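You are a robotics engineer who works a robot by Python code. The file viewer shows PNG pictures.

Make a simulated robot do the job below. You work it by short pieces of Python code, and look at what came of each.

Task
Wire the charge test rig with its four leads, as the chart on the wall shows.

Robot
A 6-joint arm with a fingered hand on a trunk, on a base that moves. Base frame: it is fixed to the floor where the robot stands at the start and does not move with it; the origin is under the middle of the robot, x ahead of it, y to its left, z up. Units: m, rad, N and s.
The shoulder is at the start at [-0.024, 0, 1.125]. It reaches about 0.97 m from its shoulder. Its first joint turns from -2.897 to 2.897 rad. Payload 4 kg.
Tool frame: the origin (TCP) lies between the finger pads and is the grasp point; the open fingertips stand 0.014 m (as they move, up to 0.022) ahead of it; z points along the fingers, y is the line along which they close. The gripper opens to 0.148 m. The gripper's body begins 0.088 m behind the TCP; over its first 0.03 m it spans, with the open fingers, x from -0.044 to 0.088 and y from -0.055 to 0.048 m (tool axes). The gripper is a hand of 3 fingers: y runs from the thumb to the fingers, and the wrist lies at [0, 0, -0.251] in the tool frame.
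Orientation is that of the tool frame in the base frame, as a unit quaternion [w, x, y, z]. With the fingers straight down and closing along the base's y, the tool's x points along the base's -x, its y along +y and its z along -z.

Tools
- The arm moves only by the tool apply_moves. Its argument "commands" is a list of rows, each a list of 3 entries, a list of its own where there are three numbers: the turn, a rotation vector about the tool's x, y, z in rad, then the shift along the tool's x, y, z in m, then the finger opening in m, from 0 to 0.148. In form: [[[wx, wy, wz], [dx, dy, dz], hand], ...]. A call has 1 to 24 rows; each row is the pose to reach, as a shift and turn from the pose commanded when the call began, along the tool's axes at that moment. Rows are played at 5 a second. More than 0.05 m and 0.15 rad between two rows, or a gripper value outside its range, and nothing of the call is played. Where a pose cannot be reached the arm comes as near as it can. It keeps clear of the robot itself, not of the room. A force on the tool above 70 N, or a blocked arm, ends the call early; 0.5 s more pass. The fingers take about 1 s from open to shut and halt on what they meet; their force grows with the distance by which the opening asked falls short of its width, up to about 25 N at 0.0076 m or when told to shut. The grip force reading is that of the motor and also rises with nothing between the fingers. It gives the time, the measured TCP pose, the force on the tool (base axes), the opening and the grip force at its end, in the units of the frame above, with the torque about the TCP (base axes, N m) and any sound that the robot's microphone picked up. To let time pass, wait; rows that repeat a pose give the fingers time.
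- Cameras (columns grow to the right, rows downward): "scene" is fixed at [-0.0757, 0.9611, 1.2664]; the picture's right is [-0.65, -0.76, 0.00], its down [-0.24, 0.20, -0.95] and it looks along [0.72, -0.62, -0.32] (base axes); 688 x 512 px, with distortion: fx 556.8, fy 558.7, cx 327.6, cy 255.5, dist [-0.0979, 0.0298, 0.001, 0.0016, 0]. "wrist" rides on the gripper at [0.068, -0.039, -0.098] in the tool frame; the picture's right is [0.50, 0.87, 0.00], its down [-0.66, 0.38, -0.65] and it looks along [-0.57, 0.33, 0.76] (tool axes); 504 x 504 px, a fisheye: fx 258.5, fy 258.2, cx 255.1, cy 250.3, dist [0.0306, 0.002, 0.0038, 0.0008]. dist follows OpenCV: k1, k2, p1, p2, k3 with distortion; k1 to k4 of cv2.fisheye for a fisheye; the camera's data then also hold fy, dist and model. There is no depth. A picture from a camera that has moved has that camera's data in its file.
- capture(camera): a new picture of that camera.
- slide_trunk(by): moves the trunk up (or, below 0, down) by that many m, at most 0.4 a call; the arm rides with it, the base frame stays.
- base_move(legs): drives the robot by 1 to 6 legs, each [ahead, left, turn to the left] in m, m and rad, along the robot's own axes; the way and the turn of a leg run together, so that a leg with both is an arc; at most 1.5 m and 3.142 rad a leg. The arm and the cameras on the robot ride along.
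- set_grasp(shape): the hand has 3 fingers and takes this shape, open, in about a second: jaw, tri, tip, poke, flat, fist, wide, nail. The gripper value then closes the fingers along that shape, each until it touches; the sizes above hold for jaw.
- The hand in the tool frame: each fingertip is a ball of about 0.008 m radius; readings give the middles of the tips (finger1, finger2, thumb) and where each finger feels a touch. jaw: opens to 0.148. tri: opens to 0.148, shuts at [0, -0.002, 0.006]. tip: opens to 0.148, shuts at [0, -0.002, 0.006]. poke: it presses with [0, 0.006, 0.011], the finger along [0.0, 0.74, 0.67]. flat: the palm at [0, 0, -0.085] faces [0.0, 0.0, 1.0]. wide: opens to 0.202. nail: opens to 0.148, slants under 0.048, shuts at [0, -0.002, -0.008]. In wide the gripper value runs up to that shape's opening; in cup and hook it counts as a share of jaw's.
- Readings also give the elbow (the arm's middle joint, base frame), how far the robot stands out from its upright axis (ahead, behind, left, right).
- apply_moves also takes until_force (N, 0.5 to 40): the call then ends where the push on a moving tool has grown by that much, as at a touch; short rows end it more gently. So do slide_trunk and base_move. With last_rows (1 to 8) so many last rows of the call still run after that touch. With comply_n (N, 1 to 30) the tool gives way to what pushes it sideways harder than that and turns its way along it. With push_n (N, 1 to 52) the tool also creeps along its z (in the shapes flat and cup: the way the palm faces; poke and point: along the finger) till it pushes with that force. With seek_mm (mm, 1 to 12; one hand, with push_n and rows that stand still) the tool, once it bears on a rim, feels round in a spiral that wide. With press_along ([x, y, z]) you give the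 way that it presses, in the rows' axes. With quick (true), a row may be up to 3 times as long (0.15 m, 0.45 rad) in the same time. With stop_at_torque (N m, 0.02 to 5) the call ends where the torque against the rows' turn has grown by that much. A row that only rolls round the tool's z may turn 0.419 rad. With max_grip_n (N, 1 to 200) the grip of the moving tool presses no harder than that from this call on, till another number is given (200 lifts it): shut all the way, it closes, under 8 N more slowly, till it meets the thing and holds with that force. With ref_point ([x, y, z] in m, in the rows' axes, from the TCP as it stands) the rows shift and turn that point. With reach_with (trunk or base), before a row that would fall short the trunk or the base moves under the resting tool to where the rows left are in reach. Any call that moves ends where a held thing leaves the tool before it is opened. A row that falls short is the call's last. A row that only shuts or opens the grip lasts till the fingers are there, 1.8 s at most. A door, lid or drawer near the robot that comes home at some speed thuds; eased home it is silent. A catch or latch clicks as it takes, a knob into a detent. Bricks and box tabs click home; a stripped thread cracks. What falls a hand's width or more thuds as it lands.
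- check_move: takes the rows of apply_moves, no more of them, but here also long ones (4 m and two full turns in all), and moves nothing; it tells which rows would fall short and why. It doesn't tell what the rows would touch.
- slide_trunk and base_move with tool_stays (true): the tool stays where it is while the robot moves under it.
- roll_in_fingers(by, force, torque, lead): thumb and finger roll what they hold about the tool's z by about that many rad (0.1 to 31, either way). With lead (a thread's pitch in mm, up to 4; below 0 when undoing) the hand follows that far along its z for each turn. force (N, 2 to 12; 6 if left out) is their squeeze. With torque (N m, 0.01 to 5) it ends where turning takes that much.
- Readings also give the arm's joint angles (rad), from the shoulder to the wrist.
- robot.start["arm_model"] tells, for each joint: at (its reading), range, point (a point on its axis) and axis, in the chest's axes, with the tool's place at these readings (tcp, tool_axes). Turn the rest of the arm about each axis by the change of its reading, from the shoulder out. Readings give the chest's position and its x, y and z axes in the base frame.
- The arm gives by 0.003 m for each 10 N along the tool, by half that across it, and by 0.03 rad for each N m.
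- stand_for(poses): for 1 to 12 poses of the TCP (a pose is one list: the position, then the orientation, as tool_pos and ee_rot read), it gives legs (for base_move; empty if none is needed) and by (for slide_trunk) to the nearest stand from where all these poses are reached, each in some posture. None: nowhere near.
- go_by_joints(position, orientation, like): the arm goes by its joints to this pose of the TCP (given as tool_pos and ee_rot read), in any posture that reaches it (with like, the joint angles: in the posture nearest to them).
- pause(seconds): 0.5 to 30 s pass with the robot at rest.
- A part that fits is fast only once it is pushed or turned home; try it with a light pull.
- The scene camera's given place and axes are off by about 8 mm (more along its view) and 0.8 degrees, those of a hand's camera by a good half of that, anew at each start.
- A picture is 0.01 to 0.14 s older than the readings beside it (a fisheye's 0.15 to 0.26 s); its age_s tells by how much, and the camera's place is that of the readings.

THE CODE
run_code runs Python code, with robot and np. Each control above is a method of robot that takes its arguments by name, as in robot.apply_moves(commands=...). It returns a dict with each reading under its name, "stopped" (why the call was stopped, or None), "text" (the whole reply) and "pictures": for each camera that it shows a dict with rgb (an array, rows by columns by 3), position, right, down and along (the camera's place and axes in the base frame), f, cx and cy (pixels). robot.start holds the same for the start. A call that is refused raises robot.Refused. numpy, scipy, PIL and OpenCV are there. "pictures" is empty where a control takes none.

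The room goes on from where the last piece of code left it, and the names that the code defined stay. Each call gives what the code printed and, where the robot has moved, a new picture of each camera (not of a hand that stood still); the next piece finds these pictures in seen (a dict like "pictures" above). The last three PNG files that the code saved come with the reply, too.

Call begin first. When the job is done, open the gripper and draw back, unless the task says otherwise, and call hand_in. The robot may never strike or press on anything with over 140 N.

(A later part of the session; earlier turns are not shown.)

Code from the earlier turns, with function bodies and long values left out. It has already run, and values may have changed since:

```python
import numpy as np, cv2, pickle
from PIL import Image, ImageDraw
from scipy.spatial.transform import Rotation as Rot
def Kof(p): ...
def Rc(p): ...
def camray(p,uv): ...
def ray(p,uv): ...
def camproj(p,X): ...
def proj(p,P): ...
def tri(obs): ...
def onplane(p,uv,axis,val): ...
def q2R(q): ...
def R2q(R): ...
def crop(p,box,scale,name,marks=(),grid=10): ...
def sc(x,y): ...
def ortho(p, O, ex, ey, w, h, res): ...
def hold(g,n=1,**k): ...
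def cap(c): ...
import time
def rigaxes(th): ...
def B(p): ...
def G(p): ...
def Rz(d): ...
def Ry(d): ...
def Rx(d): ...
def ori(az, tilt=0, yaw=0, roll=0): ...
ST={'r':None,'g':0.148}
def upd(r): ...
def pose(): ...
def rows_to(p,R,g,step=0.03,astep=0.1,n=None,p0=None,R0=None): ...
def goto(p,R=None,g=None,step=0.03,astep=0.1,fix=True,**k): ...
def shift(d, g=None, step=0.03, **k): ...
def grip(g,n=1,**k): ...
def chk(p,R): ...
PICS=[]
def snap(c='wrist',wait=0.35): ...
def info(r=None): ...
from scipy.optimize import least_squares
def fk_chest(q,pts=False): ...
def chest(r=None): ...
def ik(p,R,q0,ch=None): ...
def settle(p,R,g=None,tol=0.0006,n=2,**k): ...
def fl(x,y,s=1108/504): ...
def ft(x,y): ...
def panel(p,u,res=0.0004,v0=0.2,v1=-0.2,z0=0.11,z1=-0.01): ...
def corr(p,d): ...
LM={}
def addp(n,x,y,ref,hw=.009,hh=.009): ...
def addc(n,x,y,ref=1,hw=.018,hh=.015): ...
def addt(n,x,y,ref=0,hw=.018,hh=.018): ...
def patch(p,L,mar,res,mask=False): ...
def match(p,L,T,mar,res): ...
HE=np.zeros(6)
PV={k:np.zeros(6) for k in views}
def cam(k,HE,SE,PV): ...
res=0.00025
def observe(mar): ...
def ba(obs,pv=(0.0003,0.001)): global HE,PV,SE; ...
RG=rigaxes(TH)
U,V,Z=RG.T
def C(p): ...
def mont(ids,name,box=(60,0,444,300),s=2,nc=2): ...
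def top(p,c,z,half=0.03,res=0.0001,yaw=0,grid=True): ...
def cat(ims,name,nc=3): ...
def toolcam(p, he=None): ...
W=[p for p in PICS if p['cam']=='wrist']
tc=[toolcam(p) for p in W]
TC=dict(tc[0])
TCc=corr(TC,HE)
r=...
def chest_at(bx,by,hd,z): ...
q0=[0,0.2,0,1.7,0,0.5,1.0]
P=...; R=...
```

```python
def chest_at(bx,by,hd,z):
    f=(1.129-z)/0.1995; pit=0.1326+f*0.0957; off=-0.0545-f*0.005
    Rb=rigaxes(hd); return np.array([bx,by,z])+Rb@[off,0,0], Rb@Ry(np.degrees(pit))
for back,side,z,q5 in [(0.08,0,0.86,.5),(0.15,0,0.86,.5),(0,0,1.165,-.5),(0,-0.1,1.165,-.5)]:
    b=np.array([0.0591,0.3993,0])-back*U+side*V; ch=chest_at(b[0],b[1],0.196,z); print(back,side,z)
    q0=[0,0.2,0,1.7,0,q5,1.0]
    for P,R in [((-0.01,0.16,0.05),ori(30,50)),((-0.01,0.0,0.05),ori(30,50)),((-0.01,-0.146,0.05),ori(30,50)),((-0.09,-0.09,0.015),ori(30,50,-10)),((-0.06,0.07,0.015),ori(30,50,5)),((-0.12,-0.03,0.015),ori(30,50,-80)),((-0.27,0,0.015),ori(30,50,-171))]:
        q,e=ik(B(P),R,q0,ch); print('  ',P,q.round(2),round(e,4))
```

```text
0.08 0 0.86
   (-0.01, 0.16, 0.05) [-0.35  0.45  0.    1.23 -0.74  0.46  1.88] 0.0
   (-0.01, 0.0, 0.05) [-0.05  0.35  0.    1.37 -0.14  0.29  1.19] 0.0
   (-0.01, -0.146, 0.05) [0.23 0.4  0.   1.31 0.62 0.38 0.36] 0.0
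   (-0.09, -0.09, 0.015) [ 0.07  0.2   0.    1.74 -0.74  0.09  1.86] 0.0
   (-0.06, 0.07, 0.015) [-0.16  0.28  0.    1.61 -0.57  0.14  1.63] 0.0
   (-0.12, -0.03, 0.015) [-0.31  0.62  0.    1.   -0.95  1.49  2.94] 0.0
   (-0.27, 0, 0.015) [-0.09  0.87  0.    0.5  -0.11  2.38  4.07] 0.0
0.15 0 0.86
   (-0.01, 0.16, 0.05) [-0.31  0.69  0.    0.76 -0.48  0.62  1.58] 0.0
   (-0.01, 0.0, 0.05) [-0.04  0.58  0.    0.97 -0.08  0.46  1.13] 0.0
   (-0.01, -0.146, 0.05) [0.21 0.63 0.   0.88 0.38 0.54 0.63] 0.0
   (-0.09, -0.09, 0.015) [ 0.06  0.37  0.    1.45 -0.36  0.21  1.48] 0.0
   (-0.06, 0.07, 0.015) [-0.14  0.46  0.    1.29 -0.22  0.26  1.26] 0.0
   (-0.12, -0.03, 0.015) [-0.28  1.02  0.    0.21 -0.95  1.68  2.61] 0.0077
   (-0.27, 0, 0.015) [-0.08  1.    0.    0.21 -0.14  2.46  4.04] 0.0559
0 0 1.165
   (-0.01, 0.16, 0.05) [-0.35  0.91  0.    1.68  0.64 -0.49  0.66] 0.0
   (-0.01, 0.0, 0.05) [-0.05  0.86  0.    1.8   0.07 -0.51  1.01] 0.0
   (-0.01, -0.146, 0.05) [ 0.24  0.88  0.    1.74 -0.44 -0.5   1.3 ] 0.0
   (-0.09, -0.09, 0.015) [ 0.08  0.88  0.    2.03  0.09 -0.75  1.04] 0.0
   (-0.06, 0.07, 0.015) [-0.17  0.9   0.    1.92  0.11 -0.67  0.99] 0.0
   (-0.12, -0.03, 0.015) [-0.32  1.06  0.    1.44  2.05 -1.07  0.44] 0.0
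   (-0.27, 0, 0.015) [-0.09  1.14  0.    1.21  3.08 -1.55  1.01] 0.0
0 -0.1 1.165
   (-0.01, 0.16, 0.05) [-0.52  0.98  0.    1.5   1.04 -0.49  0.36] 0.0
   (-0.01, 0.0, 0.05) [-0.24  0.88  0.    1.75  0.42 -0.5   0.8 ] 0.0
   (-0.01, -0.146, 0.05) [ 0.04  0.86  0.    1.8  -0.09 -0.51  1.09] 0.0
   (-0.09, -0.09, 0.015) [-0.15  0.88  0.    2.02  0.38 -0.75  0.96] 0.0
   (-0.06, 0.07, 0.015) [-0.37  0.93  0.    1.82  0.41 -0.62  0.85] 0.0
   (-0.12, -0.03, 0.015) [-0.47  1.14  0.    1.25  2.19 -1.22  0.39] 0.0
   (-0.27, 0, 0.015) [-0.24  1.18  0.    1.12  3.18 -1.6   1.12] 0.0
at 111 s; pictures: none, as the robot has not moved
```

```python
lib5=r'''
CMD={}
def meas(r=None):
    r=r or ST['r']; return np.array(r['tool_pos']),q2R(r['ee_rot'])
def resync(): CMD['p'],CMD['R']=meas()
def pose(): return CMD['p'].copy(),CMD['R'].copy()
def blend(k=0.3):
    p,R=meas(); CMD['p']=CMD['p']+k*(p-CMD['p']); CMD['R']=CMD['R']@Rot.from_rotvec(k*Rot.from_matrix(CMD['R'].T@R).as_rotvec()).as_matrix()
def play(rows,free=False,**k):
    r=upd(robot.apply_moves(commands=rows,**k)); ST['g']=rows[-1][2]
    if r['stopped'] or 'push_n' in k or 'comply_n' in k or 'out of reach' in r['text']:
        resync()
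        if r['stopped']: print('STOPPED',r['stopped'])
        if 'out of reach' in r['text']: print([l for l in r['text'].split('\n') if 'out of reach' in l]); r['stopped']=r['stopped'] or 'reach'
    else:
        w,d,_=rows[-1]; CMD['p']=CMD['p']+CMD['R']@np.array(d); CMD['R']=CMD['R']@Rot.from_rotvec(w).as_matrix()
        if free: blend()
    return r
def goto(p,R=None,g=None,step=0.03,astep=0.1,free=True,tail=0,**k):
    if g is None: g=ST['g']
    if R is None: R=pose()[1]
    for it in range(12):
        rows=rows_to(p,R,g,step,astep); rows+=[rows[-1]]*tail; last=len(rows)<=24
        r=play(rows[:24],free=free and last,**k)
        if r['stopped'] or last: break
    return r
def shift(d,g=None,step=0.03,free=False,**k):
    p,R=pose(); return goto(p+RG@np.array(d,float),R,g,step,free=free,**k)
def grip(g,n=1,**k): return play([[[0,0,0],[0,0,0],float(g)]]*n,**k)
def tips(r=None,cmd=False):
    r=r or ST['r']; p,R=pose() if cmd else meas(r); return G(p+np.array(r['fingertips'])@R.T)
def info(r=None):
    r=r or ST['r']; f=np.array(r['fingertips'])*1000
    print('cmd',(G(CMD['p'])*1000).round(1),'meas',(G(r['tool_pos'])*1000).round(1),'F',(np.array(r.get('mean force',r['wrist_force']))@RG).round(1),'w',r['gripper_width'],'ff',r['finger_force'],'r',np.hypot(f[:,0],f[:,1]).round(1),'z',f[:,2].round(1))
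    for l in r['text'].split('\n'):
        if not l.startswith(('t:','tool_pos','ee_rot','wrist_force','mean force','moment','gripper_width','finger_force','shape','joint','elbow','trunk','robot x','stands','chest','fingertips')): print('   ',l)
def snap(c='wrist',wait=0.35):
    if wait: time.sleep(wait)
    r=robot.capture(camera=c); p=dict(r['pictures'][c]); p['r']={k:v for k,v in ST['r'].items() if k!='pictures'}; p['id']=len(PICS); p['cam']=c; p['cmd']=pose()
    PICS.append(p); return p
'''
open('lib.py','a').write(lib5); exec(lib5)
resync()
upd(robot.set_grasp(shape='tri')); grip(0.03)
r=goto(B((-0.15,-0.07,0.17)),ori(30,10)); info()
r=upd(robot.slide_trunk(by=0.232,tool_stays=True)); print(r['text']); resync()
P=B((-0.13,-0.087,0.14)); R=ori(30,50,-10)
q,e=ik(P,R,[0,0.6,0,1.9,0,-0.6,1.0]); print(q,e)
r=upd(robot.go_by_joints(position=list(map(float,P)),orientation=R2q(R),like=list(map(float,q)))); CMD['p'],CMD['R']=P,R; print(r['text']); info()
```

```text
cmd [-149.8  -70.3  170.4] meas [-149.3  -70.9  171.5] F [-0.3  0.1 -0.5] w 0.0306 ff 0.0 r [22.1 23.3 22.7] z [4.9 6.9 5.7]
t: 123.5
tool_pos: [0.5759, 0.4545, 0.9896]
ee_rot: [0.016, 0.931, 0.354, 0.085]
wrist_force: [0.2, -0.2, 0.7]
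moment: [0.02, 0.02, 0.04]
gripper_width: 0.0306
finger_force: 0.0
shape: tri
fingertips: [[0.0191, 0.0112, 0.0049], [-0.0208, 0.0104, 0.0069], [0.0007, -0.0227, 0.0057]]
joint angles: [0.093, 0.454, 0.0, 1.84, 0.04, 0.588, 0.911]
elbow: [0.2699, 0.4222, 1.4626]
trunk travel left (down, up): [-0.307, 0.01]
robot x, y, heading: [0.0591, 0.3993, 0.196]
stands out: [0.578, 0.26, 0.39, 0.26]
chest position: [0.016, 0.3929, 1.1631]
chest axes: [[0.978, 0.1894, -0.0874], [-0.1902, 0.9817, 0.0], [0.0858, 0.0166, 0.9962]]
[ 0.0848  0.5157  0.      2.2937  0.0955 -0.6279  1.0267] 3.432956361035453e-11
t: 125.5
tool_pos: [0.5994, 0.4427, 0.9583]
ee_rot: [0.102, 0.872, 0.248, 0.409]
wrist_force: [0.7, -0.4, -1.4]
moment: [0.01, -0.01, 0.02]
gripper_width: 0.0306
finger_force: 0.1
shape: tri
fingertips: [[0.02, 0.0111, 0.0047], [-0.0208, 0.0104, 0.0069], [0.0007, -0.0227, 0.0057]]
joint angles: [0.084, 0.511, 0.0, 2.297, 0.093, -0.625, 1.03]
elbow: [0.2876, 0.4246, 1.4466]
trunk travel left (down, up): [-0.307, 0.01]
robot x, y, heading: [0.059, 0.3993, 0.196]
stands out: [0.571, 0.26, 0.389, 0.26]
chest position: [0.0163, 0.3929, 1.1631]
chest axes: [[0.978, 0.1895, -0.0877], [-0.1902, 0.9817, 0.0001], [0.0861, 0.0166, 0.9961]]
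cmd [-130.  -87.  140.] meas [-130.1  -86.8  138.3] F [ 0.6 -0.5 -1.4] w 0.0306 ff 0.1 r [22.9 23.3 22.7] z [4.7 6.9 5.7]
at 126 s; pictures: scene, wrist
```

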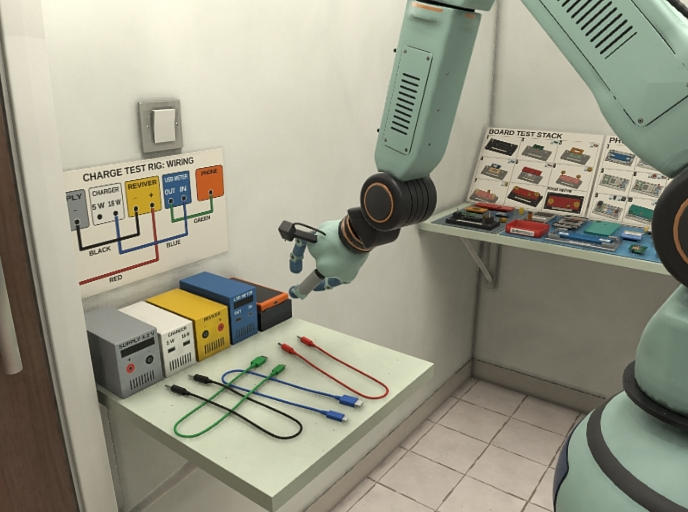

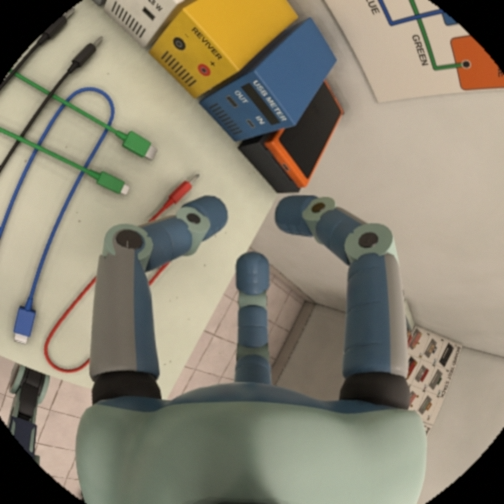

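```python
r=goto(B((-0.17,-0.16,0.05)),ori(30,50),g=0.018); r=grip(0.018,3); info(); print(tips(cmd=True)*1000)
r=goto(B((-0.17,-0.16,0.032)),tail=2); info(); 
for i in range(16):
    r=shift((0,0,-0.001),tail=3); 
    F=np.array(r['mean force'])@RG; print(round(G(CMD['p'])[2]*1000,1),F.round(2),(tips(cmd=True)[1:,2]*1000).round(1),[l for l in r['text'].split('\n') if 'touch' in l])
    if F[2]>3: break
info(); p=snap(); s=snap('scene',0)
```

```text
cmd [-169.4 -159.5   50.5] meas [-168.2 -158.8   51.9] F [ 0.1  0.3 -0. ] w 0.0178 ff 0.0 r [16.4 16.5 17.2] z [6.8 6.3 5.8]
[[-153.6389 -159.7503   58.728 ]
 [-169.5871 -174.0461   40.5283]
 [-170.6026 -144.7155   40.0991]]
cmd [-169.5 -160.3   32.4] meas [-168.3 -160.9   33.2] F [ 0.3  0.1 -0.4] w 0.0178 ff 0.0 r [16.4 16.5 17.2] z [6.8 6.3 5.8]
31.4 [-0.24  0.04 -0.01] [21.3 20.9] []
30.4 [-0.1   0.34  0.  ] [20.3 19.9] []
29.4 [ 0.1  -0.25 -0.36] [19.3 18.9] []
28.4 [-0.12 -0.14 -0.22] [18.3 17.9] []
27.4 [ 0.25  0.17 -0.14] [17.3 16.9] []
26.4 [ 0.18 -0.02 -0.16] [16.3 15.9] []
25.4 [ 0.28 -0.12 -0.22] [15.3 14.9] []
24.4 [ 0.19 -0.01 -0.21] [14.3 13.9] []
23.4 [ 0.44 -0.07  0.35] [13.3 12.9] []
22.4 [0.09 0.26 0.01] [12.3 11.9] []
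21.4 [-0.27 -0.12 -0.06] [11.3 10.9] []
20.4 [ 0.31 -0.04 -0.06] [10.3  9.9] []
19.4 [0.24 0.01 1.13] [9.3 9.7] ['touch: [-, -, [-0.0054, -0.0174, 0.0151]]']
18.4 [0.29 0.69 2.81] [8.3 8.7] ['touch: [-, -, [-0.005, -0.0175, 0.0146]]']
17.4 [-0.53  1.4   6.43] [7.3 6.9] ['touch: [-, -, [-0.0053, -0.0179, 0.0153]]']
cmd [-169.5 -160.3   17.4] meas [-170.8 -159.    19.6] F [-0.5  1.4  6.4] w 0.0182 ff 0.0 r [16.4 16.5 16.6] z [6.8 6.3 6.4]
    touch: [-, -, [-0.0053, -0.0179, 0.0153]]
at 142 s; pictures: scene, wrist
```

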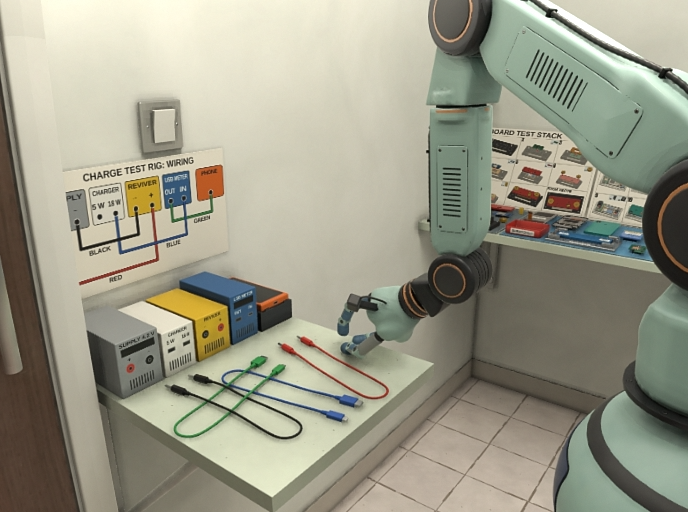

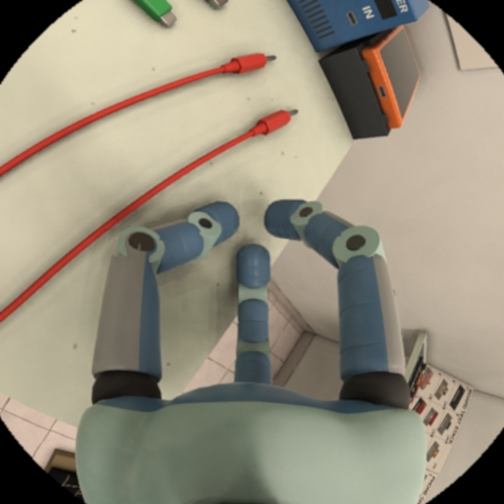

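```python
r=shift((0,0,0.06),free=True)
lib6=r'''
def prism(x0,x1,s0,s1=None):
    s1=s0 if s1 is None else s1
    return np.array([[x0,a,b] for a,b in s0]+[[x1,a,b] for a,b in s1])/1000
def ngon(r,n): return [(r*np.cos(2*np.pi*i/n),r*np.sin(2*np.pi*i/n)) for i in range(n)]
def rect(w,h): return [(w/2,h/2),(-w/2,h/2),(-w/2,-h/2),(w/2,-h/2)]
def model(kind):
    d=DIM[kind]
    if kind=='B': return [prism(-d['L'],0,ngon(d['w']/2,6)),prism(0,d['T']-2.5,ngon(2,10)),prism(d['T']-2.5,d['T'],ngon(2,10),ngon(1,10)),prism(-d['L']-10,-d['L'],ngon(2.3,10),ngon(3,10))]
    return [prism(-d['L'],0,rect(d['w'],d['h'])),prism(0,d['T']-2,rect(d['tw'],d['th'])),prism(d['T']-2,d['T'],rect(d['tw'],d['th']),rect(d['tw']-2,d['th']*.4)),prism(-d['L']-10,-d['L'],ngon(2.3,10),ngon(3,10))]
DIM={'B':dict(L=22,w=10.4,h=9,T=13),'A':dict(L=23,w=16,h=8,T=11,tw=12,th=4.5),'C':dict(L=23,w=11.5,h=6.5,T=7.5,tw=8.3,th=2.6)}
def plugpose(u,v,z,yaw,pitch=0,roll=0): return B(np.array([u,v,z])/1000),RG@Rz(yaw)@Ry(-pitch)@Rx(roll)
def overlay(p,kind,pp,half=30,scale=8,extra=(),wire=True,c=None):
    P,R=pp
    if c is None: c=proj(p,P+R@[-0.008,0,0])
    x0,y0=int(c[0]-half),int(c[1]-half)
    im=Image.fromarray(p['rgb']).crop((x0,y0,x0+2*half,y0+2*half)).resize((2*half*scale,)*2,Image.BICUBIC); d=ImageDraw.Draw(im)
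    f=lambda uv:(np.array(uv)-[x0,y0]+.5)*scale
    if wire:
        for part in model(kind):
            uv=f(proj(p,P+part@R.T)); h=cv2.convexHull(uv.astype(np.float32))[:,0]
            d.line([tuple(x) for x in h]+[tuple(h[0])],fill=(255,0,255) if kind!='x' else 0)
    for e in extra:
        X,Y=f(proj(p,e)); d.line([(X-6,Y),(X+6,Y)],fill=(0,255,255)); d.line([(X,Y-6),(X,Y+6)],fill=(0,255,255))
    for x in range((x0//5+1)*5,x0+2*half,5):
        X=(x-x0+.5)*scale; d.line([(X,0),(X,5)],fill=(255,255,0))
        if x%10==0: d.text((X-8,6),str(x),fill=(255,255,0))
    for y in range((y0//5+1)*5,y0+2*half,5):
        Y=(y-y0+.5)*scale; d.line([(0,Y),(5,Y)],fill=(255,255,0))
        if y%10==0: d.text((7,Y-5),str(y),fill=(255,255,0))
    return np.array(im)
'''
open('lib.py','a').write(lib6); exec(lib6)
# survey pictures of the left black plug from the working lean
r=goto(B((-0.12,0.0,0.09)),ori(30,50)); r=goto(B((-0.07,0.06,0.06)),ori(30,50,10),tail=2); info(); a=snap()
r=goto(B((-0.09,0.11,0.05)),ori(30,50,10),tail=2); info(); b=snap()
pp=plugpose(-36,114,4.5,10)
cat([overlay(C(q),'B',pp,half=40,scale=6) for q in (a,b,PICS[33],PICS[27],PICS[11],PICS[0])],'a.png')
```

```text
cmd [-69.9  59.7  59.2] meas [-69.6  59.1  57.4] F [ 0.5  0.3 -0.5] w 0.0179 ff 0.0 r [16.4 16.5 16.6] z [6.8 6.3 6.4]
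cmd [-89.7 109.4  49.9] meas [-89.1 108.1  49.7] F [ 0.1  0.1 -0.2] w 0.0179 ff 0.0 r [16.4 16.5 16.6] z [6.8 6.3 6.4]
at 147 s; pictures: scene, wrist, a.png
```

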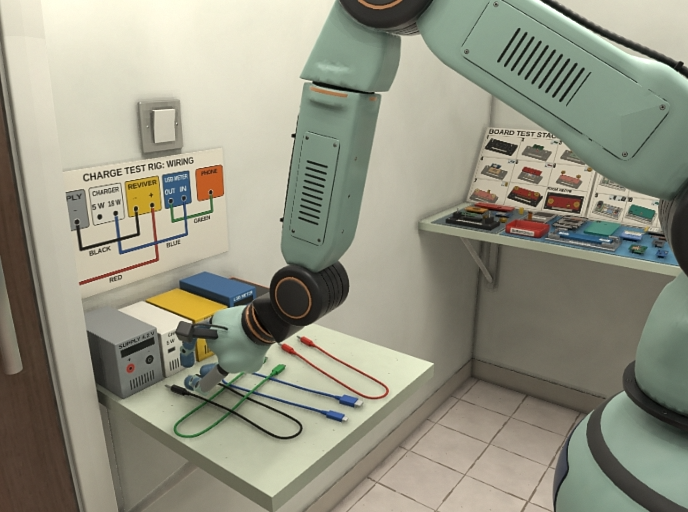

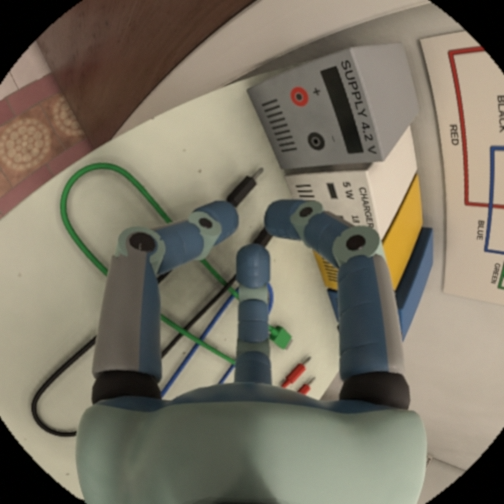

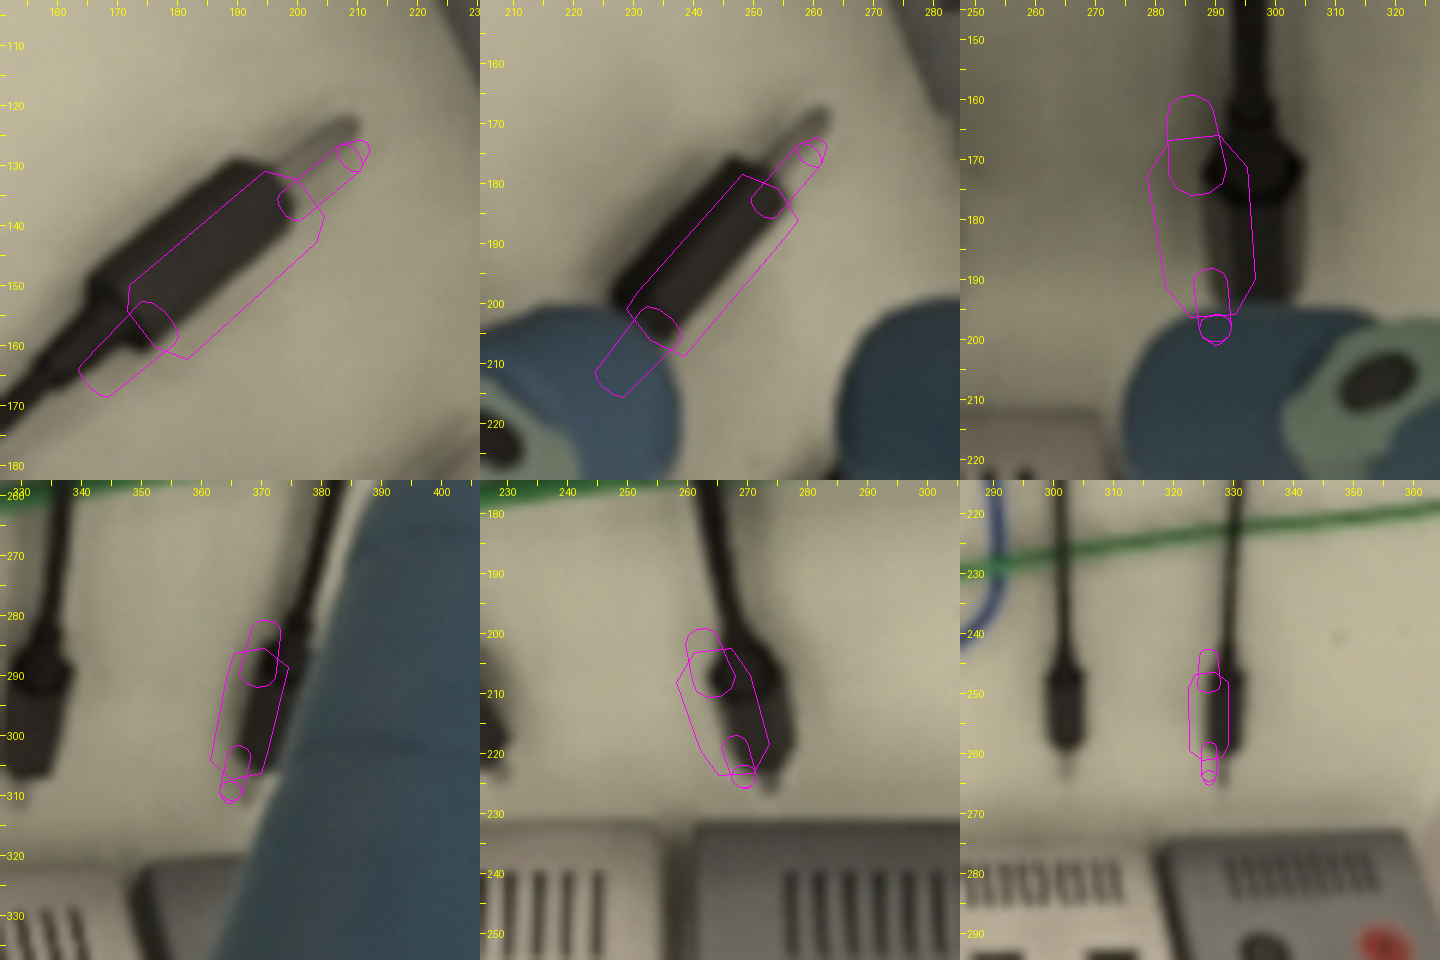

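```python
# templates of the panel landmarks, averaged over the survey views
def addL(n,v,z,hw,hh): LM[n]=dict(X=B((0,v/1000,z/1000)),ex=-V,ey=-Z,hw=hw,hh=hh,ref=13)
for n,v,z,hw,hh in [('vS',144.5,18,.024,.010),('vC',71.3,18,.024,.010),('vR',-0.5,18,.024,.010),('vM',-73.2,18,.024,.010),('lC5',86.3,59,.009,.005),('lC18',56.3,59,.01,.005),('lOUT',-58.2,59,.01,.005),('lIN',-88.2,59,.008,.005),('lR+',-17.4,58,.007,.006),('lS+',161.8,58,.007,.006),('tS',160,84,.016,.005),('tS2',128,84,.016,.005),('dM',-54,72,.008,.007),('dM2',-93,72,.008,.007),('dS',120,72,.008,.007),('dS2',169,72,.008,.007)]: addL(n,v,z,hw,hh)
PAN=[n for n in LM if abs(G(LM[n]['X'])[0])<0.002]
for n in PAN:
    L=LM[n]; X=G(L['X']); X[0]=0; L['X']=B(X); acc=[]
    for i in (7,9,11,13,15,17,19,21,23,25,29,31):
        q=C(PICS[i]); im,bad=patch(q,L,0,res)
        d=q['position']-L['X']; 
        if not bad.any() and -d@U/np.linalg.norm(d)>0.7: acc.append(im)
    L['T']=np.mean(acc,0).astype(np.float32) if acc else None
    if not acc: print('no',n)
PAN=[n for n in PAN if LM[n]['T'] is not None]
lib7=r'''
def camof(p,R,pic):
    q=dict(pic); q['position']=p+R@TCc['position']
    for k in('right','down','along'): q[k]=R@TCc[k]
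    return q
def toolof(q):
    R=Rc(q)@Rc(TCc).T; return q['position']-R@TCc['position'],R
def prior_cam(pic):
    a=corr(pic,HE); pa,Ra=toolof(a); pb,Rb=meas(pic['r'])
    Rm=Ra@Rot.from_rotvec(0.4*Rot.from_matrix(Ra.T@Rb).as_rotvec()).as_matrix()
    return camof((pa+pb)/2,Rm,pic)
def loc(pic,verbose=True,thr=0.88):
    q0=prior_cam(pic); d=np.zeros(6); p0,R0=toolof(q0)
    mk=lambda x: camof(p0+x[:3],Rot.from_rotvec(x[3:]).as_matrix()@R0,pic)
    n=0; e=np.zeros(1)
    for mar in (0.005,0.002):
        q=mk(d); obs=[]
        for nm in PAN:
            L=LM[nm]; uv=proj(q,L['X'])
            if not(10<uv[0]<494 and 10<uv[1]<380): continue
            dd=q['position']-L['X']
            if -dd@U/np.linalg.norm(dd)<0.25: continue
            im,_=patch(q,L,mar,res)
            c=cv2.matchTemplate(im,L['T'],cv2.TM_CCOEFF_NORMED); j,i=np.unravel_index(c.argmax(),c.shape)
            if min(i,j)==0 or i==c.shape[1]-1 or j==c.shape[0]-1 or c[j,i]<thr: continue
            di=.5*(c[j,i-1]-c[j,i+1])/(c[j,i-1]-2*c[j,i]+c[j,i+1]); dj=.5*(c[j-1,i]-c[j+1,i])/(c[j-1,i]-2*c[j,i]+c[j+1,i])
            obs.append((nm,proj(q,L['X']+((i+di)*res-mar)*L['ex']+((j+dj)*res-mar)*L['ey'])))
        n=len(obs)
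        if n<2: break
        X=np.array([LM[o[0]]['X'] for o in obs]); uv=np.array([o[1] for o in obs])
        f=lambda x: np.r_[((proj(mk(x),X)-uv)/0.15).ravel(),x[:3]/0.0006,x[3:]/0.002]
        s=least_squares(f,d,loss='soft_l1',x_scale=0.001); d=s.x; e=s.fun[:-6]*.15
    q=mk(d)
    if verbose: print('loc',pic['id'],n,'marks, res %.2f'%np.sqrt(np.mean(e**2)),'shift',(d[:3]@RG*1000).round(2),(d[3:]@RG*1000).round(1),'tcp',(G(toolof(q)[0])*1000).round(1), 'cmd',(G(pic['cmd'][0])*1000).round(1) if 'cmd' in pic else '')
    return q
def sil(q,kind,pp,parts=(0,1,2,3),step=1.5):
    # silhouette samples: (plug frame point, normal in the picture, part)
    P,R=pp; M=model(kind); hs=[]; out=[]
    for part in M:
        uv=proj(q,P+part@R.T).astype(np.float32); idx=cv2.convexHull(uv,returnPoints=False)[:,0]; hs.append((uv,idx))
    for k in parts:
        uv,idx=hs[k]; c=uv[idx].mean(0)
        for a,b in zip(idx,np.roll(idx,-1)):
            t=uv[b]-uv[a]; l=np.linalg.norm(t)
            if l<0.8: continue
            nrm=np.array([t[1],-t[0]])/l
            if nrm@(uv[a]-c)<0: nrm=-nrm
            m=max(1,int(l/step))
            for s in (np.arange(m)+.5)/m:
                x=uv[a]+s*t
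                if any(j!=k and cv2.pointPolygonTest(hs[j][0][hs[j][1]],(float(x[0]+nrm[0]*1.0),float(x[1]+nrm[1]*1.0)),True)>-0.3 for j in range(len(M))): continue
                if k==3 and M[k][a][0]==M[k][b][0]: continue
                out.append((M[k][a]+s*(M[k][b]-M[k][a]),nrm,k))
    return out
def fingermask(q,ft=None):
    # rough mask of the fingers that may hide the plug (thumb and finger1), in picture q
    ft=np.array(q['r']['fingertips']) if ft is None else ft; m=np.zeros((504,504),np.uint8)
    for i in (0,2):
        t=ft[i]; rr=np.hypot(t[0],t[1]); e=np.array([t[0],t[1],0])/rr
        k2=e*np.interp(rr,[.005,.009,.015,.023,.082],[.023,.025,.028,.034,.079])+[0,0,np.interp(rr,[.009,.023,.082],[-.01,-.013,-.016])]
        k1=e*np.interp(rr,[.009,.023,.082],[.05,.054,.067])+[0,0,np.interp(rr,[.009,.023,.082],[-.036,-.04,-.047])]
        for a,b,ra,rb in ((t,k2,.0088,.0105),(k2,k1,.0105,.011),(k1,e*.039+[0,0,-.087],.011,.011)):
            for s in np.linspace(0,1,10):
                x=a+s*(b-a); uv=proj(TCc,x); cv2.circle(m,(int(round(uv[0])),int(round(uv[1]))),int(np.ceil(262*(ra+s*(rb-ra))/np.linalg.norm(x-TCc['position']))),255,-1)
    m[380:]=255
    return m
def edges(q,kind,pp,rng,parts,mask=None):
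    S=sil(q,kind,pp,parts); P,R=pp; out=[]
    if not S: return out
    img=np.sqrt(q['rgb'].astype(np.float32)); X=np.array([s[0] for s in S]); N=np.array([s[1] for s in S]); uv=proj(q,P+X@R.T)
    ts=np.arange(-rng-1.5,rng+1.51,0.25); g=(uv[:,None]+ts[None,:,None]*N[:,None]).astype(np.float32)
    prof=cv2.remap(img,g[...,0],g[...,1],cv2.INTER_CUBIC)
    D=np.linalg.norm(prof[:,6:]-prof[:,:-6],axis=2); tt=ts[3:-3]
    for i,s in enumerate(S):
        w=D[i]*np.exp(-0.5*(tt/(rng*0.9))**2); j=w.argmax()
        while 0<j<len(tt)-1 and max(D[i,j-1],D[i,j+1])>D[i,j]: j+=1 if D[i,j+1]>D[i,j-1] else -1
        if j<=0 or j>=len(tt)-1 or D[i,j]<0.6: continue
        a,b,c=D[i,j-1:j+2]; t=tt[j]+0.25*.5*(a-c)/min(a-2*b+c,-1e-6); x=uv[i]+t*N[i]
        if mask is not None and (mask[int(np.clip(round(x[1]),0,503)),int(np.clip(round(x[0]),0,503))] or mask[int(np.clip(round(uv[i,1]),0,503)),int(np.clip(round(uv[i,0]),0,503))]): continue
        out.append((X[i],N[i],x,s[2],min(D[i,j]/2,1)))
    return out
def fitplug(qs,kind,x0,sig,rngs=(6,4,2.5,2),parts=(0,1,2,3),dims=(),masks=None,mkpose=None,verbose=True):
    mkpose=mkpose or (lambda x,q: plugpose(*x[:6]))
    x0=np.array(x0,float); sig=np.array(sig,float); x=x0.copy()
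    if masks is None: masks=[fingermask(q) if q['model']=='fisheye' else None for q in qs]
    for rng in rngs:
        E=[edges(q,kind,mkpose(x,q),rng,parts,m) for q,m in zip(qs,masks)]
        def f(x):
            o=[]
            for q,e in zip(qs,E):
                if not e: continue
                P,R=mkpose(x,q); X=np.array([a[0] for a in e])
                o.append(((proj(q,P+X@R.T)-np.array([a[2] for a in e]))*np.array([a[1] for a in e])).sum(1)*np.array([a[4] for a in e])/0.5)
            return np.concatenate(o+[np.zeros(0)])
        s=least_squares(lambda x:np.r_[f(x),(x-x0)/sig*1.0],x,loss='cauchy' if rng<3 else 'soft_l1'); x=s.x
    if verbose: print('fit',x.round(2),'n',[len(e) for e in E],'med res px %.2f'%(np.median(abs(f(x)))*.5))
    return x
'''
open('lib.py','a').write(lib7); exec(lib7)
qa,qb=loc(a),loc(b); q33=loc(PICS[33])
qs=[qa,qb,q33,C(PICS[27]),C(PICS[11]),C(PICS[0])]
x=fitplug(qs,'B',[-37,117.5,4.5,10,0,0],[10,10,2,20,1,1])
cat([overlay(q,'B',plugpose(*x),half=40,scale=6) for q in qs],'a.png')
```

```text
loc 45 13 marks, res 0.13 shift [0.64 0.14 0.4 ] [-0.4  0.5 -1.2] tcp [-69.1  58.4  58. ] cmd [-69.9  59.7  59.2]
loc 46 10 marks, res 0.15 shift [-0.7  -0.04  0.42] [ 1.3  0.5 -0.5] tcp [-89.2 107.2  50.5] cmd [-89.7 109.4  49.9]
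loc 33 14 marks, res 0.11 shift [ 0.02 -0.66 -0.44] [-0.   0.2 -0.5] tcp [-61.5  87.4  50.4] cmd 
fit [-38.32 117.85   5.15   9.09   0.48  -0.21] n [86, 66, 45, 19, 44, 30] med res px 0.18
at 147 s; pictures: a.png
```

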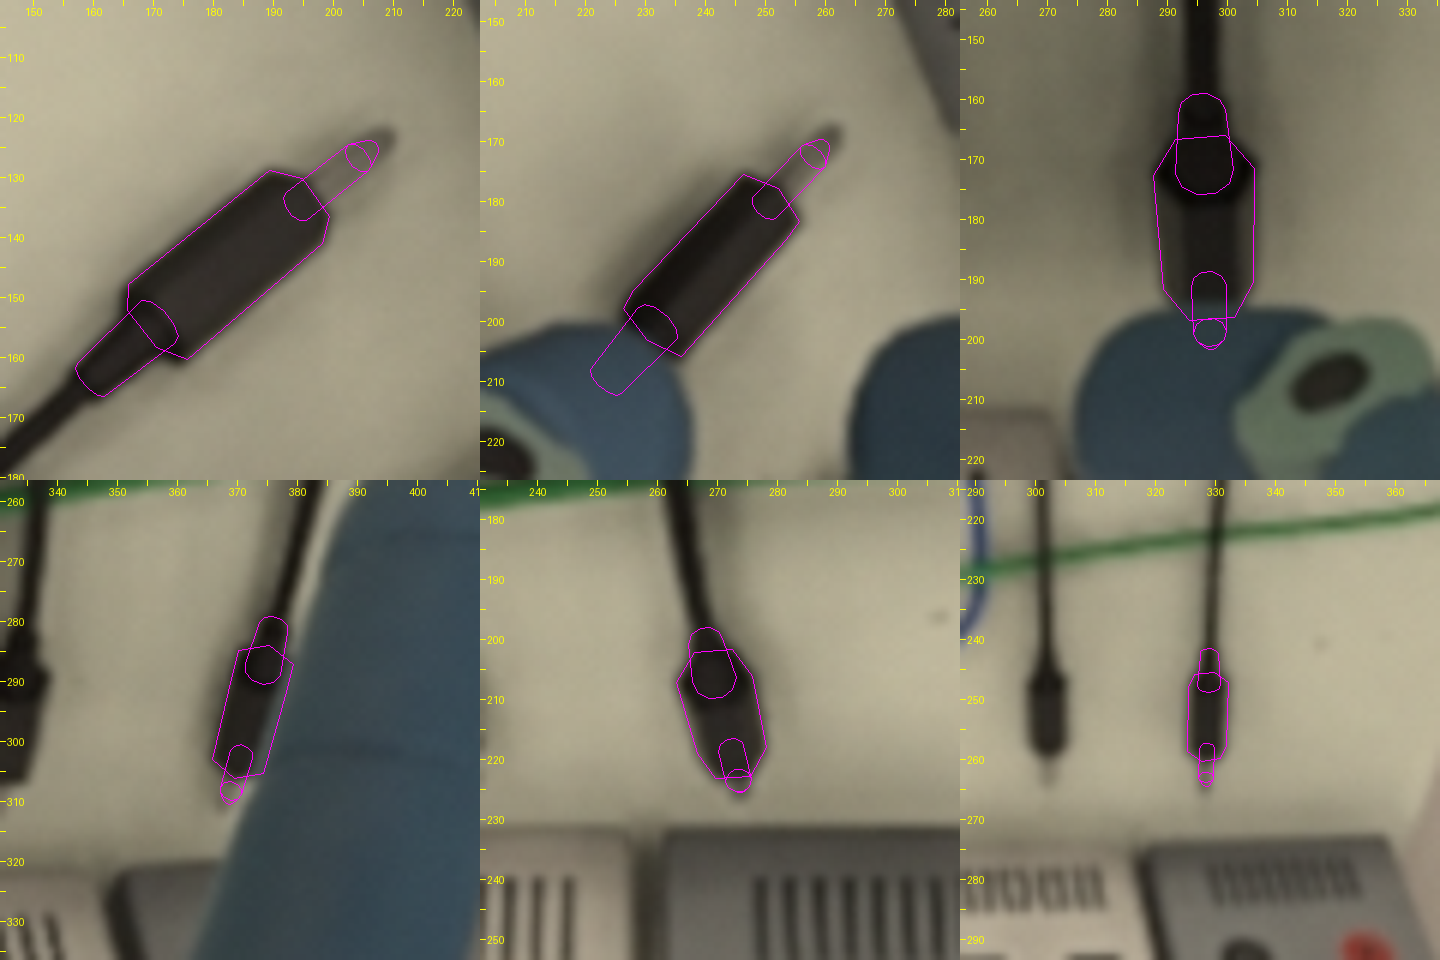

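```python
DIM['B'].update(T=15,L=22.3)
LC={i:loc(PICS[i],False) for i in (33,35,37,39,41,43,45,46)}
for i in (0,11,13,15,17,19,21,23,25,27,29,31): LC[i]=C(PICS[i])
PL={}
spec={'kL':('B',[-38.3,117.8,5,9],(45,46,33,11)),'kR':('B',[-42,75,5,8],(45,33,39,11,25,29)),
'rL':('B',[-78,-89,5,-10],(35,43,39,17,19,15)),'rR':('B',[-86,-131,5,-10],(35,43,39,17,19,15)),
'gA':('A',[-78,-34,4.5,-81],(35,37,39,31,19,27)),'gC':('C',[-122,-36,3.7,-81],(35,37,39,31,19,27)),
'bA':('A',[-281,-21,4.5,-171],(41,0,19,29,31)),'bC':('C',[-287,20,3.7,-171],(41,0,19,31))}
ims=[]
for n,(k,x0,ids) in spec.items():
    print(n,end=' '); PL[n]=fitplug([LC[i] for i in ids],k,x0+[0,0],[10,10,2,20,1,1],rngs=(7,5,4,2.5,2))
    ims+=[overlay(LC[i],k,plugpose(*PL[n]),half=45,scale=4) for i in ids[:2]]
cat(ims,'a.png',4)
```

```text
kL fit [-38.26 117.88   5.26   9.2    0.85  -0.1 ] n [93, 71, 46, 47] med res px 0.16
kR fit [-40.69  75.6    5.32   8.52  -2.81   0.76] n [56, 67, 29, 46, 55, 50] med res px 0.20
rL fit [-79.26 -87.46   5.19 -11.86   1.42   1.18] n [103, 80, 68, 63, 63, 55] med res px 0.27
rR fit [ -87.63 -128.44    5.18  -11.15    1.56    0.32] n [112, 75, 67, 63, 69, 47] med res px 0.33
gA fit [-79.6  -33.02   3.78 -76.76  -4.07 -13.49] n [121, 123, 94, 76, 68, 81] med res px 0.36
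gC fit [-123.23  -35.81    5.01  -78.66   -1.27  -18.98] n [140, 129, 97, 73, 65, 81] med res px 0.39
bA fit [-278.27  -21.24    4.65 -170.36    0.68   16.88] n [123, 61, 103, 117, 91] med res px 0.47
bC fit [-286.03   19.75    5.38 -170.11    2.87   -0.44] n [118, 55, 83, 106] med res px 0.36
at 147 s; pictures: a.png
```

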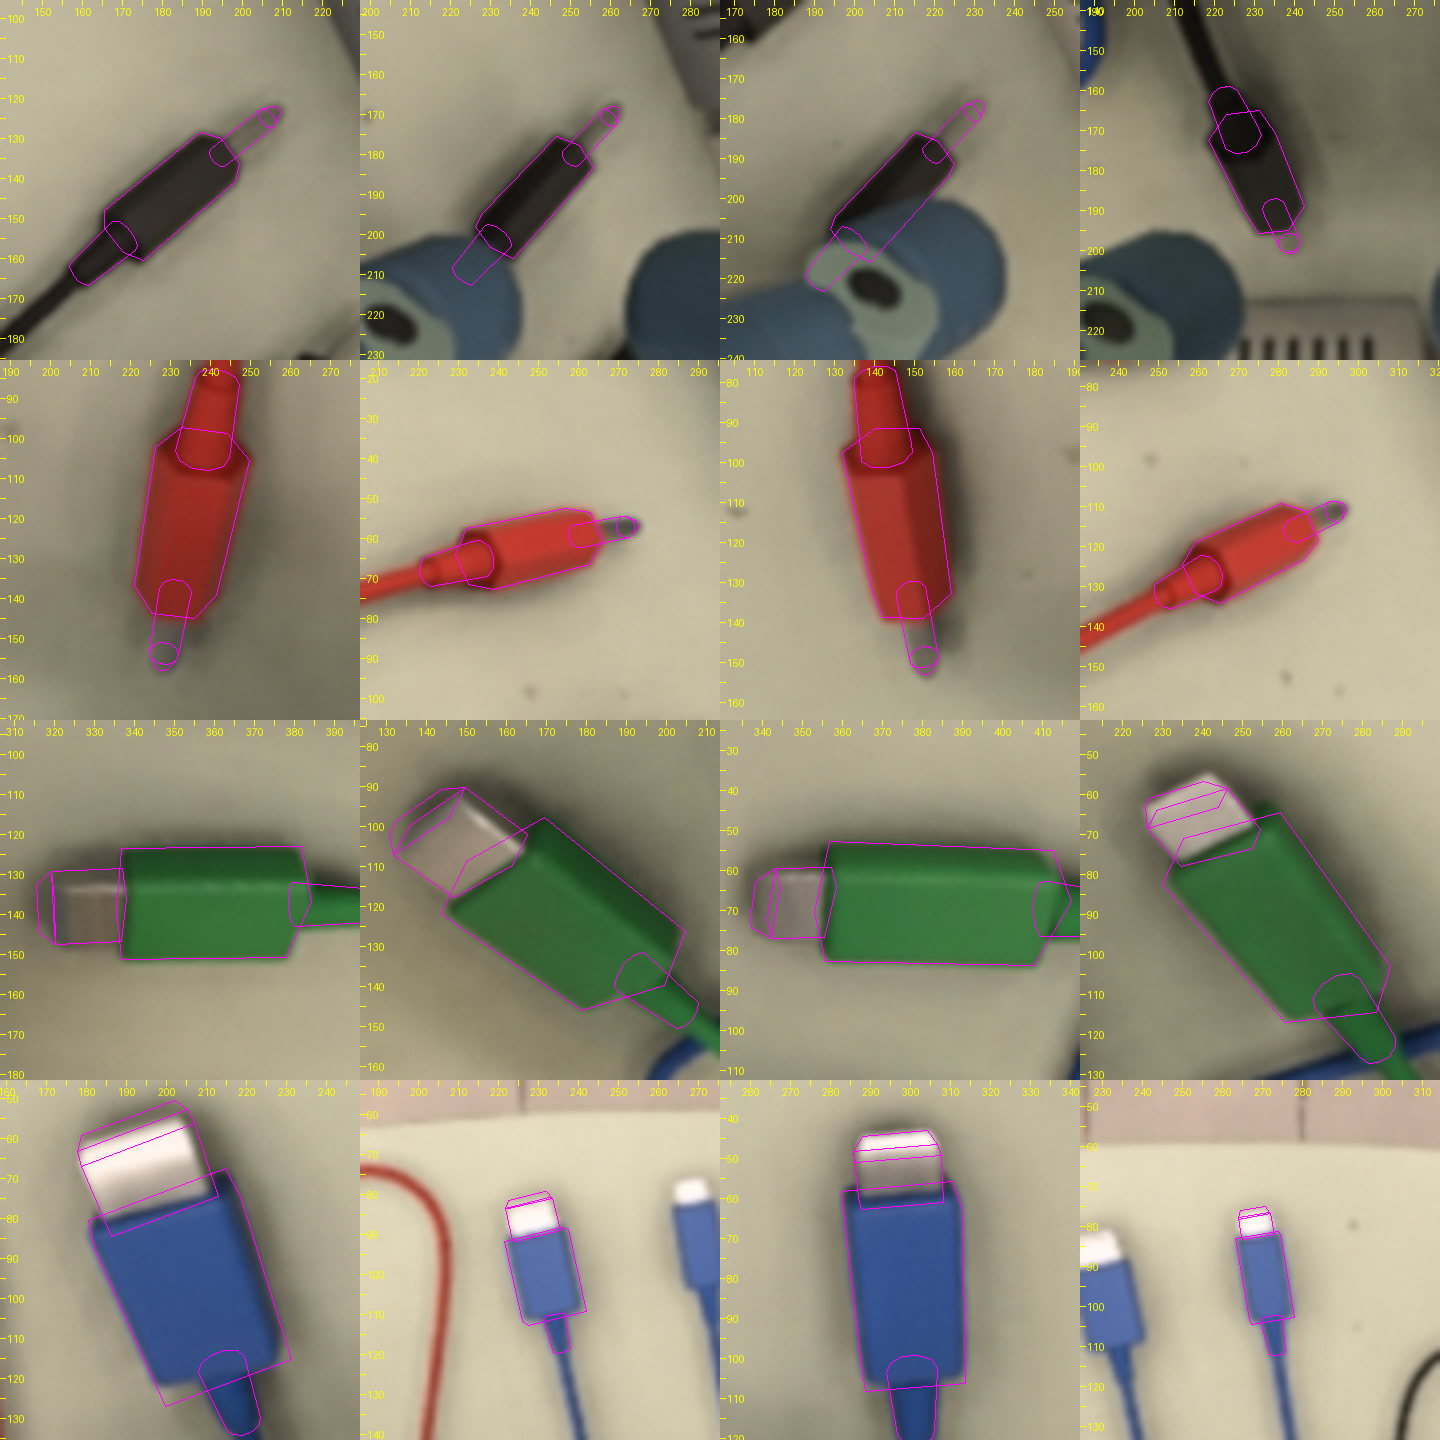

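```python
src=lib7.replace("out.append((M[k][a]+s*(M[k][b]-M[k][a]),nrm,k))","out.append((M[k][a]+s*(M[k][b]-M[k][a]),nrm,k,(k,a,b,s)))").replace("out.append((X[i],N[i],x,s[2],min(D[i,j]/2,1)))","out.append((X[i],N[i],x,s[2],min(D[i,j]/2,1),s[3]))")
src=src[:src.index('def fitplug')]+r'''
def fitplug(qs,kind,x0,sig,rngs=(6,4,2.5,2),parts=(0,1,2,3),dims=(),masks=None,mkpose=None,verbose=True,extra=None,xs=None):
    mkpose=mkpose or (lambda x,q: plugpose(*x[:6]))
    n=len(x0); x0=np.r_[x0,[DIM[kind][d] for d in dims]].astype(float); sig=np.r_[sig,[1.0]*len(dims)].astype(float); x=x0.copy()
    if xs is not None: x[:n]=xs
    if masks is None: masks=[fingermask(q) if q['model']=='fisheye' else None for q in qs]
    for rng in rngs:
        E=[edges(q,kind,mkpose(x,q),rng,parts,m) for q,m in zip(qs,masks)]
        def f(x):
            o=[]
            for d,v in zip(dims,x[n:]): DIM[kind][d]=float(v)
            M=model(kind) if dims else None
            for q,e in zip(qs,E):
                if not e: continue
                P,R=mkpose(x,q)
                X=np.array([M[k][a]+s*(M[k][b]-M[k][a]) for k,a,b,s in (t[5] for t in e)]) if dims else np.array([a[0] for a in e])
                o.append(((proj(q,P+X@R.T)-np.array([a[2] for a in e]))*np.array([a[1] for a in e])).sum(1)*np.array([a[4] for a in e]))
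            return np.concatenate(o+[np.zeros(0)])
        for it in range(3):
            r=f(x); w=1/np.sqrt(1+(r/(0.5 if rng<3 else rng/2.5))**2)/1.0
            x=least_squares(lambda x:np.r_[f(x)*w,(x-x0)/sig,extra(x) if extra else []],x,max_nfev=4).x
        f(x)
    if verbose: print('fit',x.round(2),'n',[len(e) for e in E],'med res px %.2f'%(np.median(abs(f(x))) if len(f(x)) else -1))
    return x[:n]
'''
open('lib.py','a').write(src); exec(src)
ims=[]
for n,(k,x0,ids) in spec.items():
    print(n,end=' '); x0=list(PL[n][:4])+[0,0]; x0[2]=DIM[k]['h']/2+.5
    PL[n]=fitplug([LC[i] for i in ids],k,x0,[10,10,1,20,.3,.3],rngs=(3,2.5,2),dims=('L','w','T') if k=='B' else ('L','w','h','T','tw','th'))
    if k!='B': ims+=[overlay(LC[i],k,plugpose(*PL[n]),half=45,scale=4) for i in ids[:2]]
cat(ims,'a.png',4); print(DIM)
```

```text
kL fit [-38.13 117.85   5.1    9.01  -0.03   0.01  22.88  10.53  15.76] n [94, 71, 45, 47] med res px 0.15
kR fit [-40.83  75.69   5.62   9.43  -0.22   0.01  22.19  10.23  15.09] n [57, 70, 28, 50, 52, 53] med res px 0.24
rL fit [-78.79 -87.45   4.8  -11.65   0.     0.    23.21  10.73  16.05] n [101, 80, 69, 64, 65, 56] med res px 0.21
rR fit [ -87.06 -128.64    4.72  -11.52   -0.08    0.02   23.48   10.69   16.28] n [115, 77, 71, 64, 67, 49] med res px 0.23
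gA fit [-80.7  -33.15   4.63 -81.17  -0.22  -0.    23.09  14.52   6.75   9.56  11.87   4.12] n [112, 115, 93, 74, 64, 83] med res px 0.25
gC fit [-123.29  -36.03    5.02  -79.41   -0.08   -0.01   23.18   10.92    5.42    7.57    7.82    1.64] n [140, 126, 95, 71, 63, 83] med res px 0.33
bA fit [-279.14  -21.4     4.67 -170.38    0.25   -0.01   23.13   15.32    6.18    8.8    11.53    4.13] n [133, 62, 99, 114, 90] med res px 0.24
bC fit [-286.49   19.85    4.47 -170.6     0.13    0.03   23.08   11.5     4.83    6.93    7.7     0.91] n [123, 54, 77, 100] med res px 0.18
{'B': {'L': 23.4766535977981, 'w': 10.693267604198399, 'h': 9, 'T': 16.277453123652702}, 'A': {'L': 23.131335054061342, 'w': 15.320729776926521, 'h': 6.184659711159436, 'T': 8.79594045277957, 'tw': 11.525842831486184, 'th': 4.128140687160859}, 'C': {'L': 23.07920340441023, 'w': 11.499930682681692, 'h': 4.826913752427642, 'T': 6.9322091359894005, 'tw': 7.70031917358921, 'th': 0.9112889762413311}}
at 147 s; pictures: a.png
```

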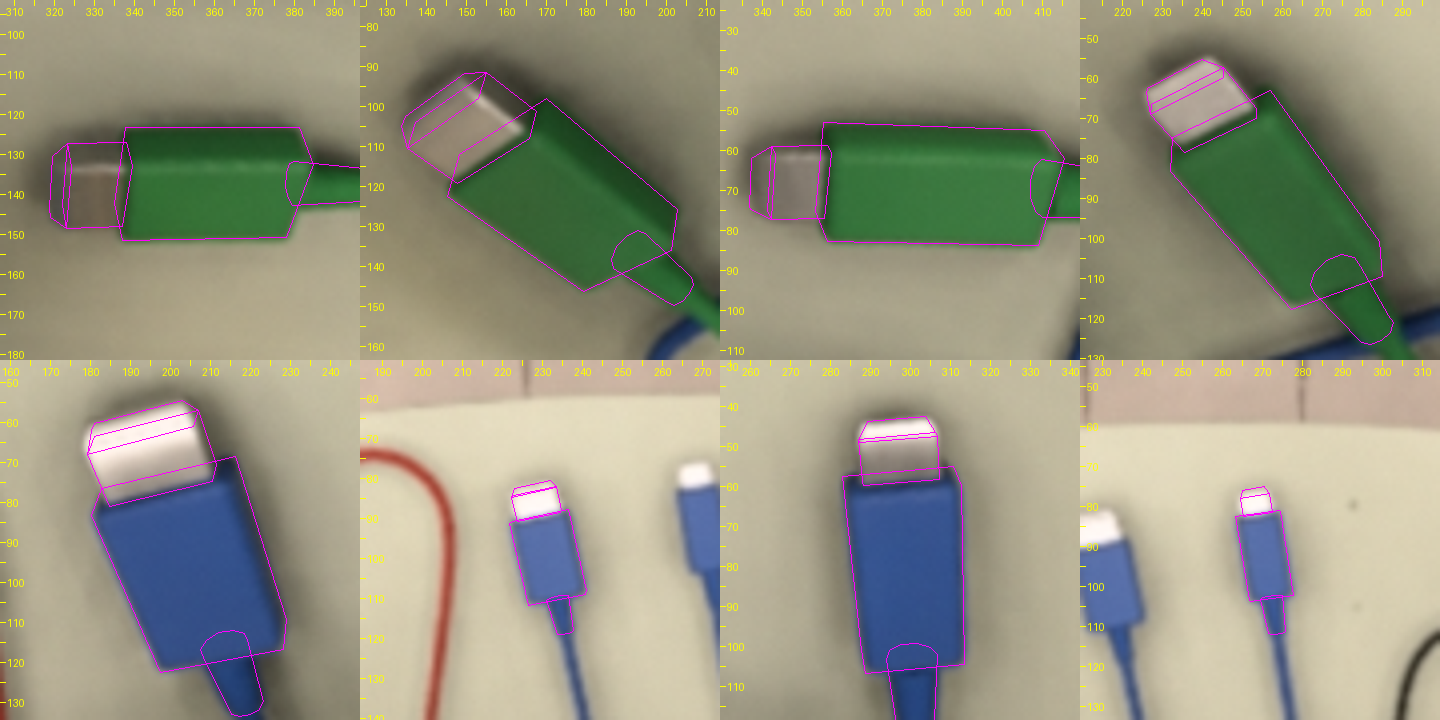

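```python
DIM['B'].update(L=23.2,w=10.6,T=16); DIM['A'].update(L=23.1,w=15,h=6.7,T=10,tw=11.8,th=4.3); DIM['C'].update(L=23.1,w=11.2,h=5.4,T=7.4,tw=8,th=2.2)
lib8=r'''
EF=np.array([np.cos(np.pi/6),np.sin(np.pi/6),0])
def sync(q,k=1.0):
    p,R=toolof(q); CMD['p']=CMD['p']+k*(p-CMD['p']); CMD['R']=CMD['R']@Rot.from_rotvec(k*Rot.from_matrix(CMD['R'].T@R).as_rotvec()).as_matrix()
def look(k=0.8,**kw):
    q=loc(snap(),**kw)
    if k: sync(q,k)
    return q
def pinch_tool(r): return -r/2*EF+np.array([0,0,0.006])
def grasp_pose(x,back,r,tilt=50,h=0.0097):
    R=ori(30,tilt,x[3]); y=np.radians(x[3])
    pt=B([x[0]/1000-back*np.cos(y),x[1]/1000-back*np.sin(y),h])
    return pt-R@pinch_tool(r),R
def force(r=None):
    r=r or ST['r']; return np.array(r.get('mean force',r['wrist_force']))@RG
def touchline(r=None):
    r=r or ST['r']; return r.get('touch')
def down_to(F=3.0,step=0.0007,n=14):
    for i in range(n):
        r=shift((0,0,-step),tail=3)
        if force()[2]>F or r['stopped']: break
    info(); return r
'''
open('lib.py','a').write(lib8); exec(lib8)
sync(qb)
P,R=grasp_pose(PL['kL'],0.0185,0.0134); print(G(P)*1000)
r=goto(P+[0,0,0.022],R,g=0.019,tail=2,free=False); info(); q=look()
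r=goto(P+[0,0,0.005],R,step=0.005,tail=2,free=False); info(); q=look()
print(tips(cmd=True)*1000)
crop(q,(170,130,340,300),6,'a.png')
```

```text
[-56.6877 114.9076  18.6892]
cmd [-56.7 114.9  40.7] meas [-56.2 116.1  41.5] F [-0.  -0.  -0.1] w 0.0197 ff 0.0 r [17.5 17.5 18.3] z [6.7 5.9 6.7]
loc 47 7 marks, res 0.19 shift [-0.82 -0.9   0.15] [ 1.9  1.3 -0.4] tcp [-56.5 114.4  42.2] cmd [-56.7 114.9  40.7]
cmd [-56.7 114.9  23.7] meas [-58.9 116.8  22.9] F [-0.3 -0.  -0.4] w 0.0197 ff 0.1 r [17.5 17.5 18.3] z [6.7 5.9 6.7]
loc 48 6 marks, res 0.21 shift [ 0.36 -0.01 -0.47] [ 2.   4.6 -0.2] tcp [-57.8 116.   22.4] cmd [-56.7 114.9  23.7]
[[-41.3221 118.017   31.695 ]
 [-55.6092 100.1947  12.8429]
 [-60.8537 131.4084  11.4717]]
at 149 s; pictures: scene, wrist, a.png
```

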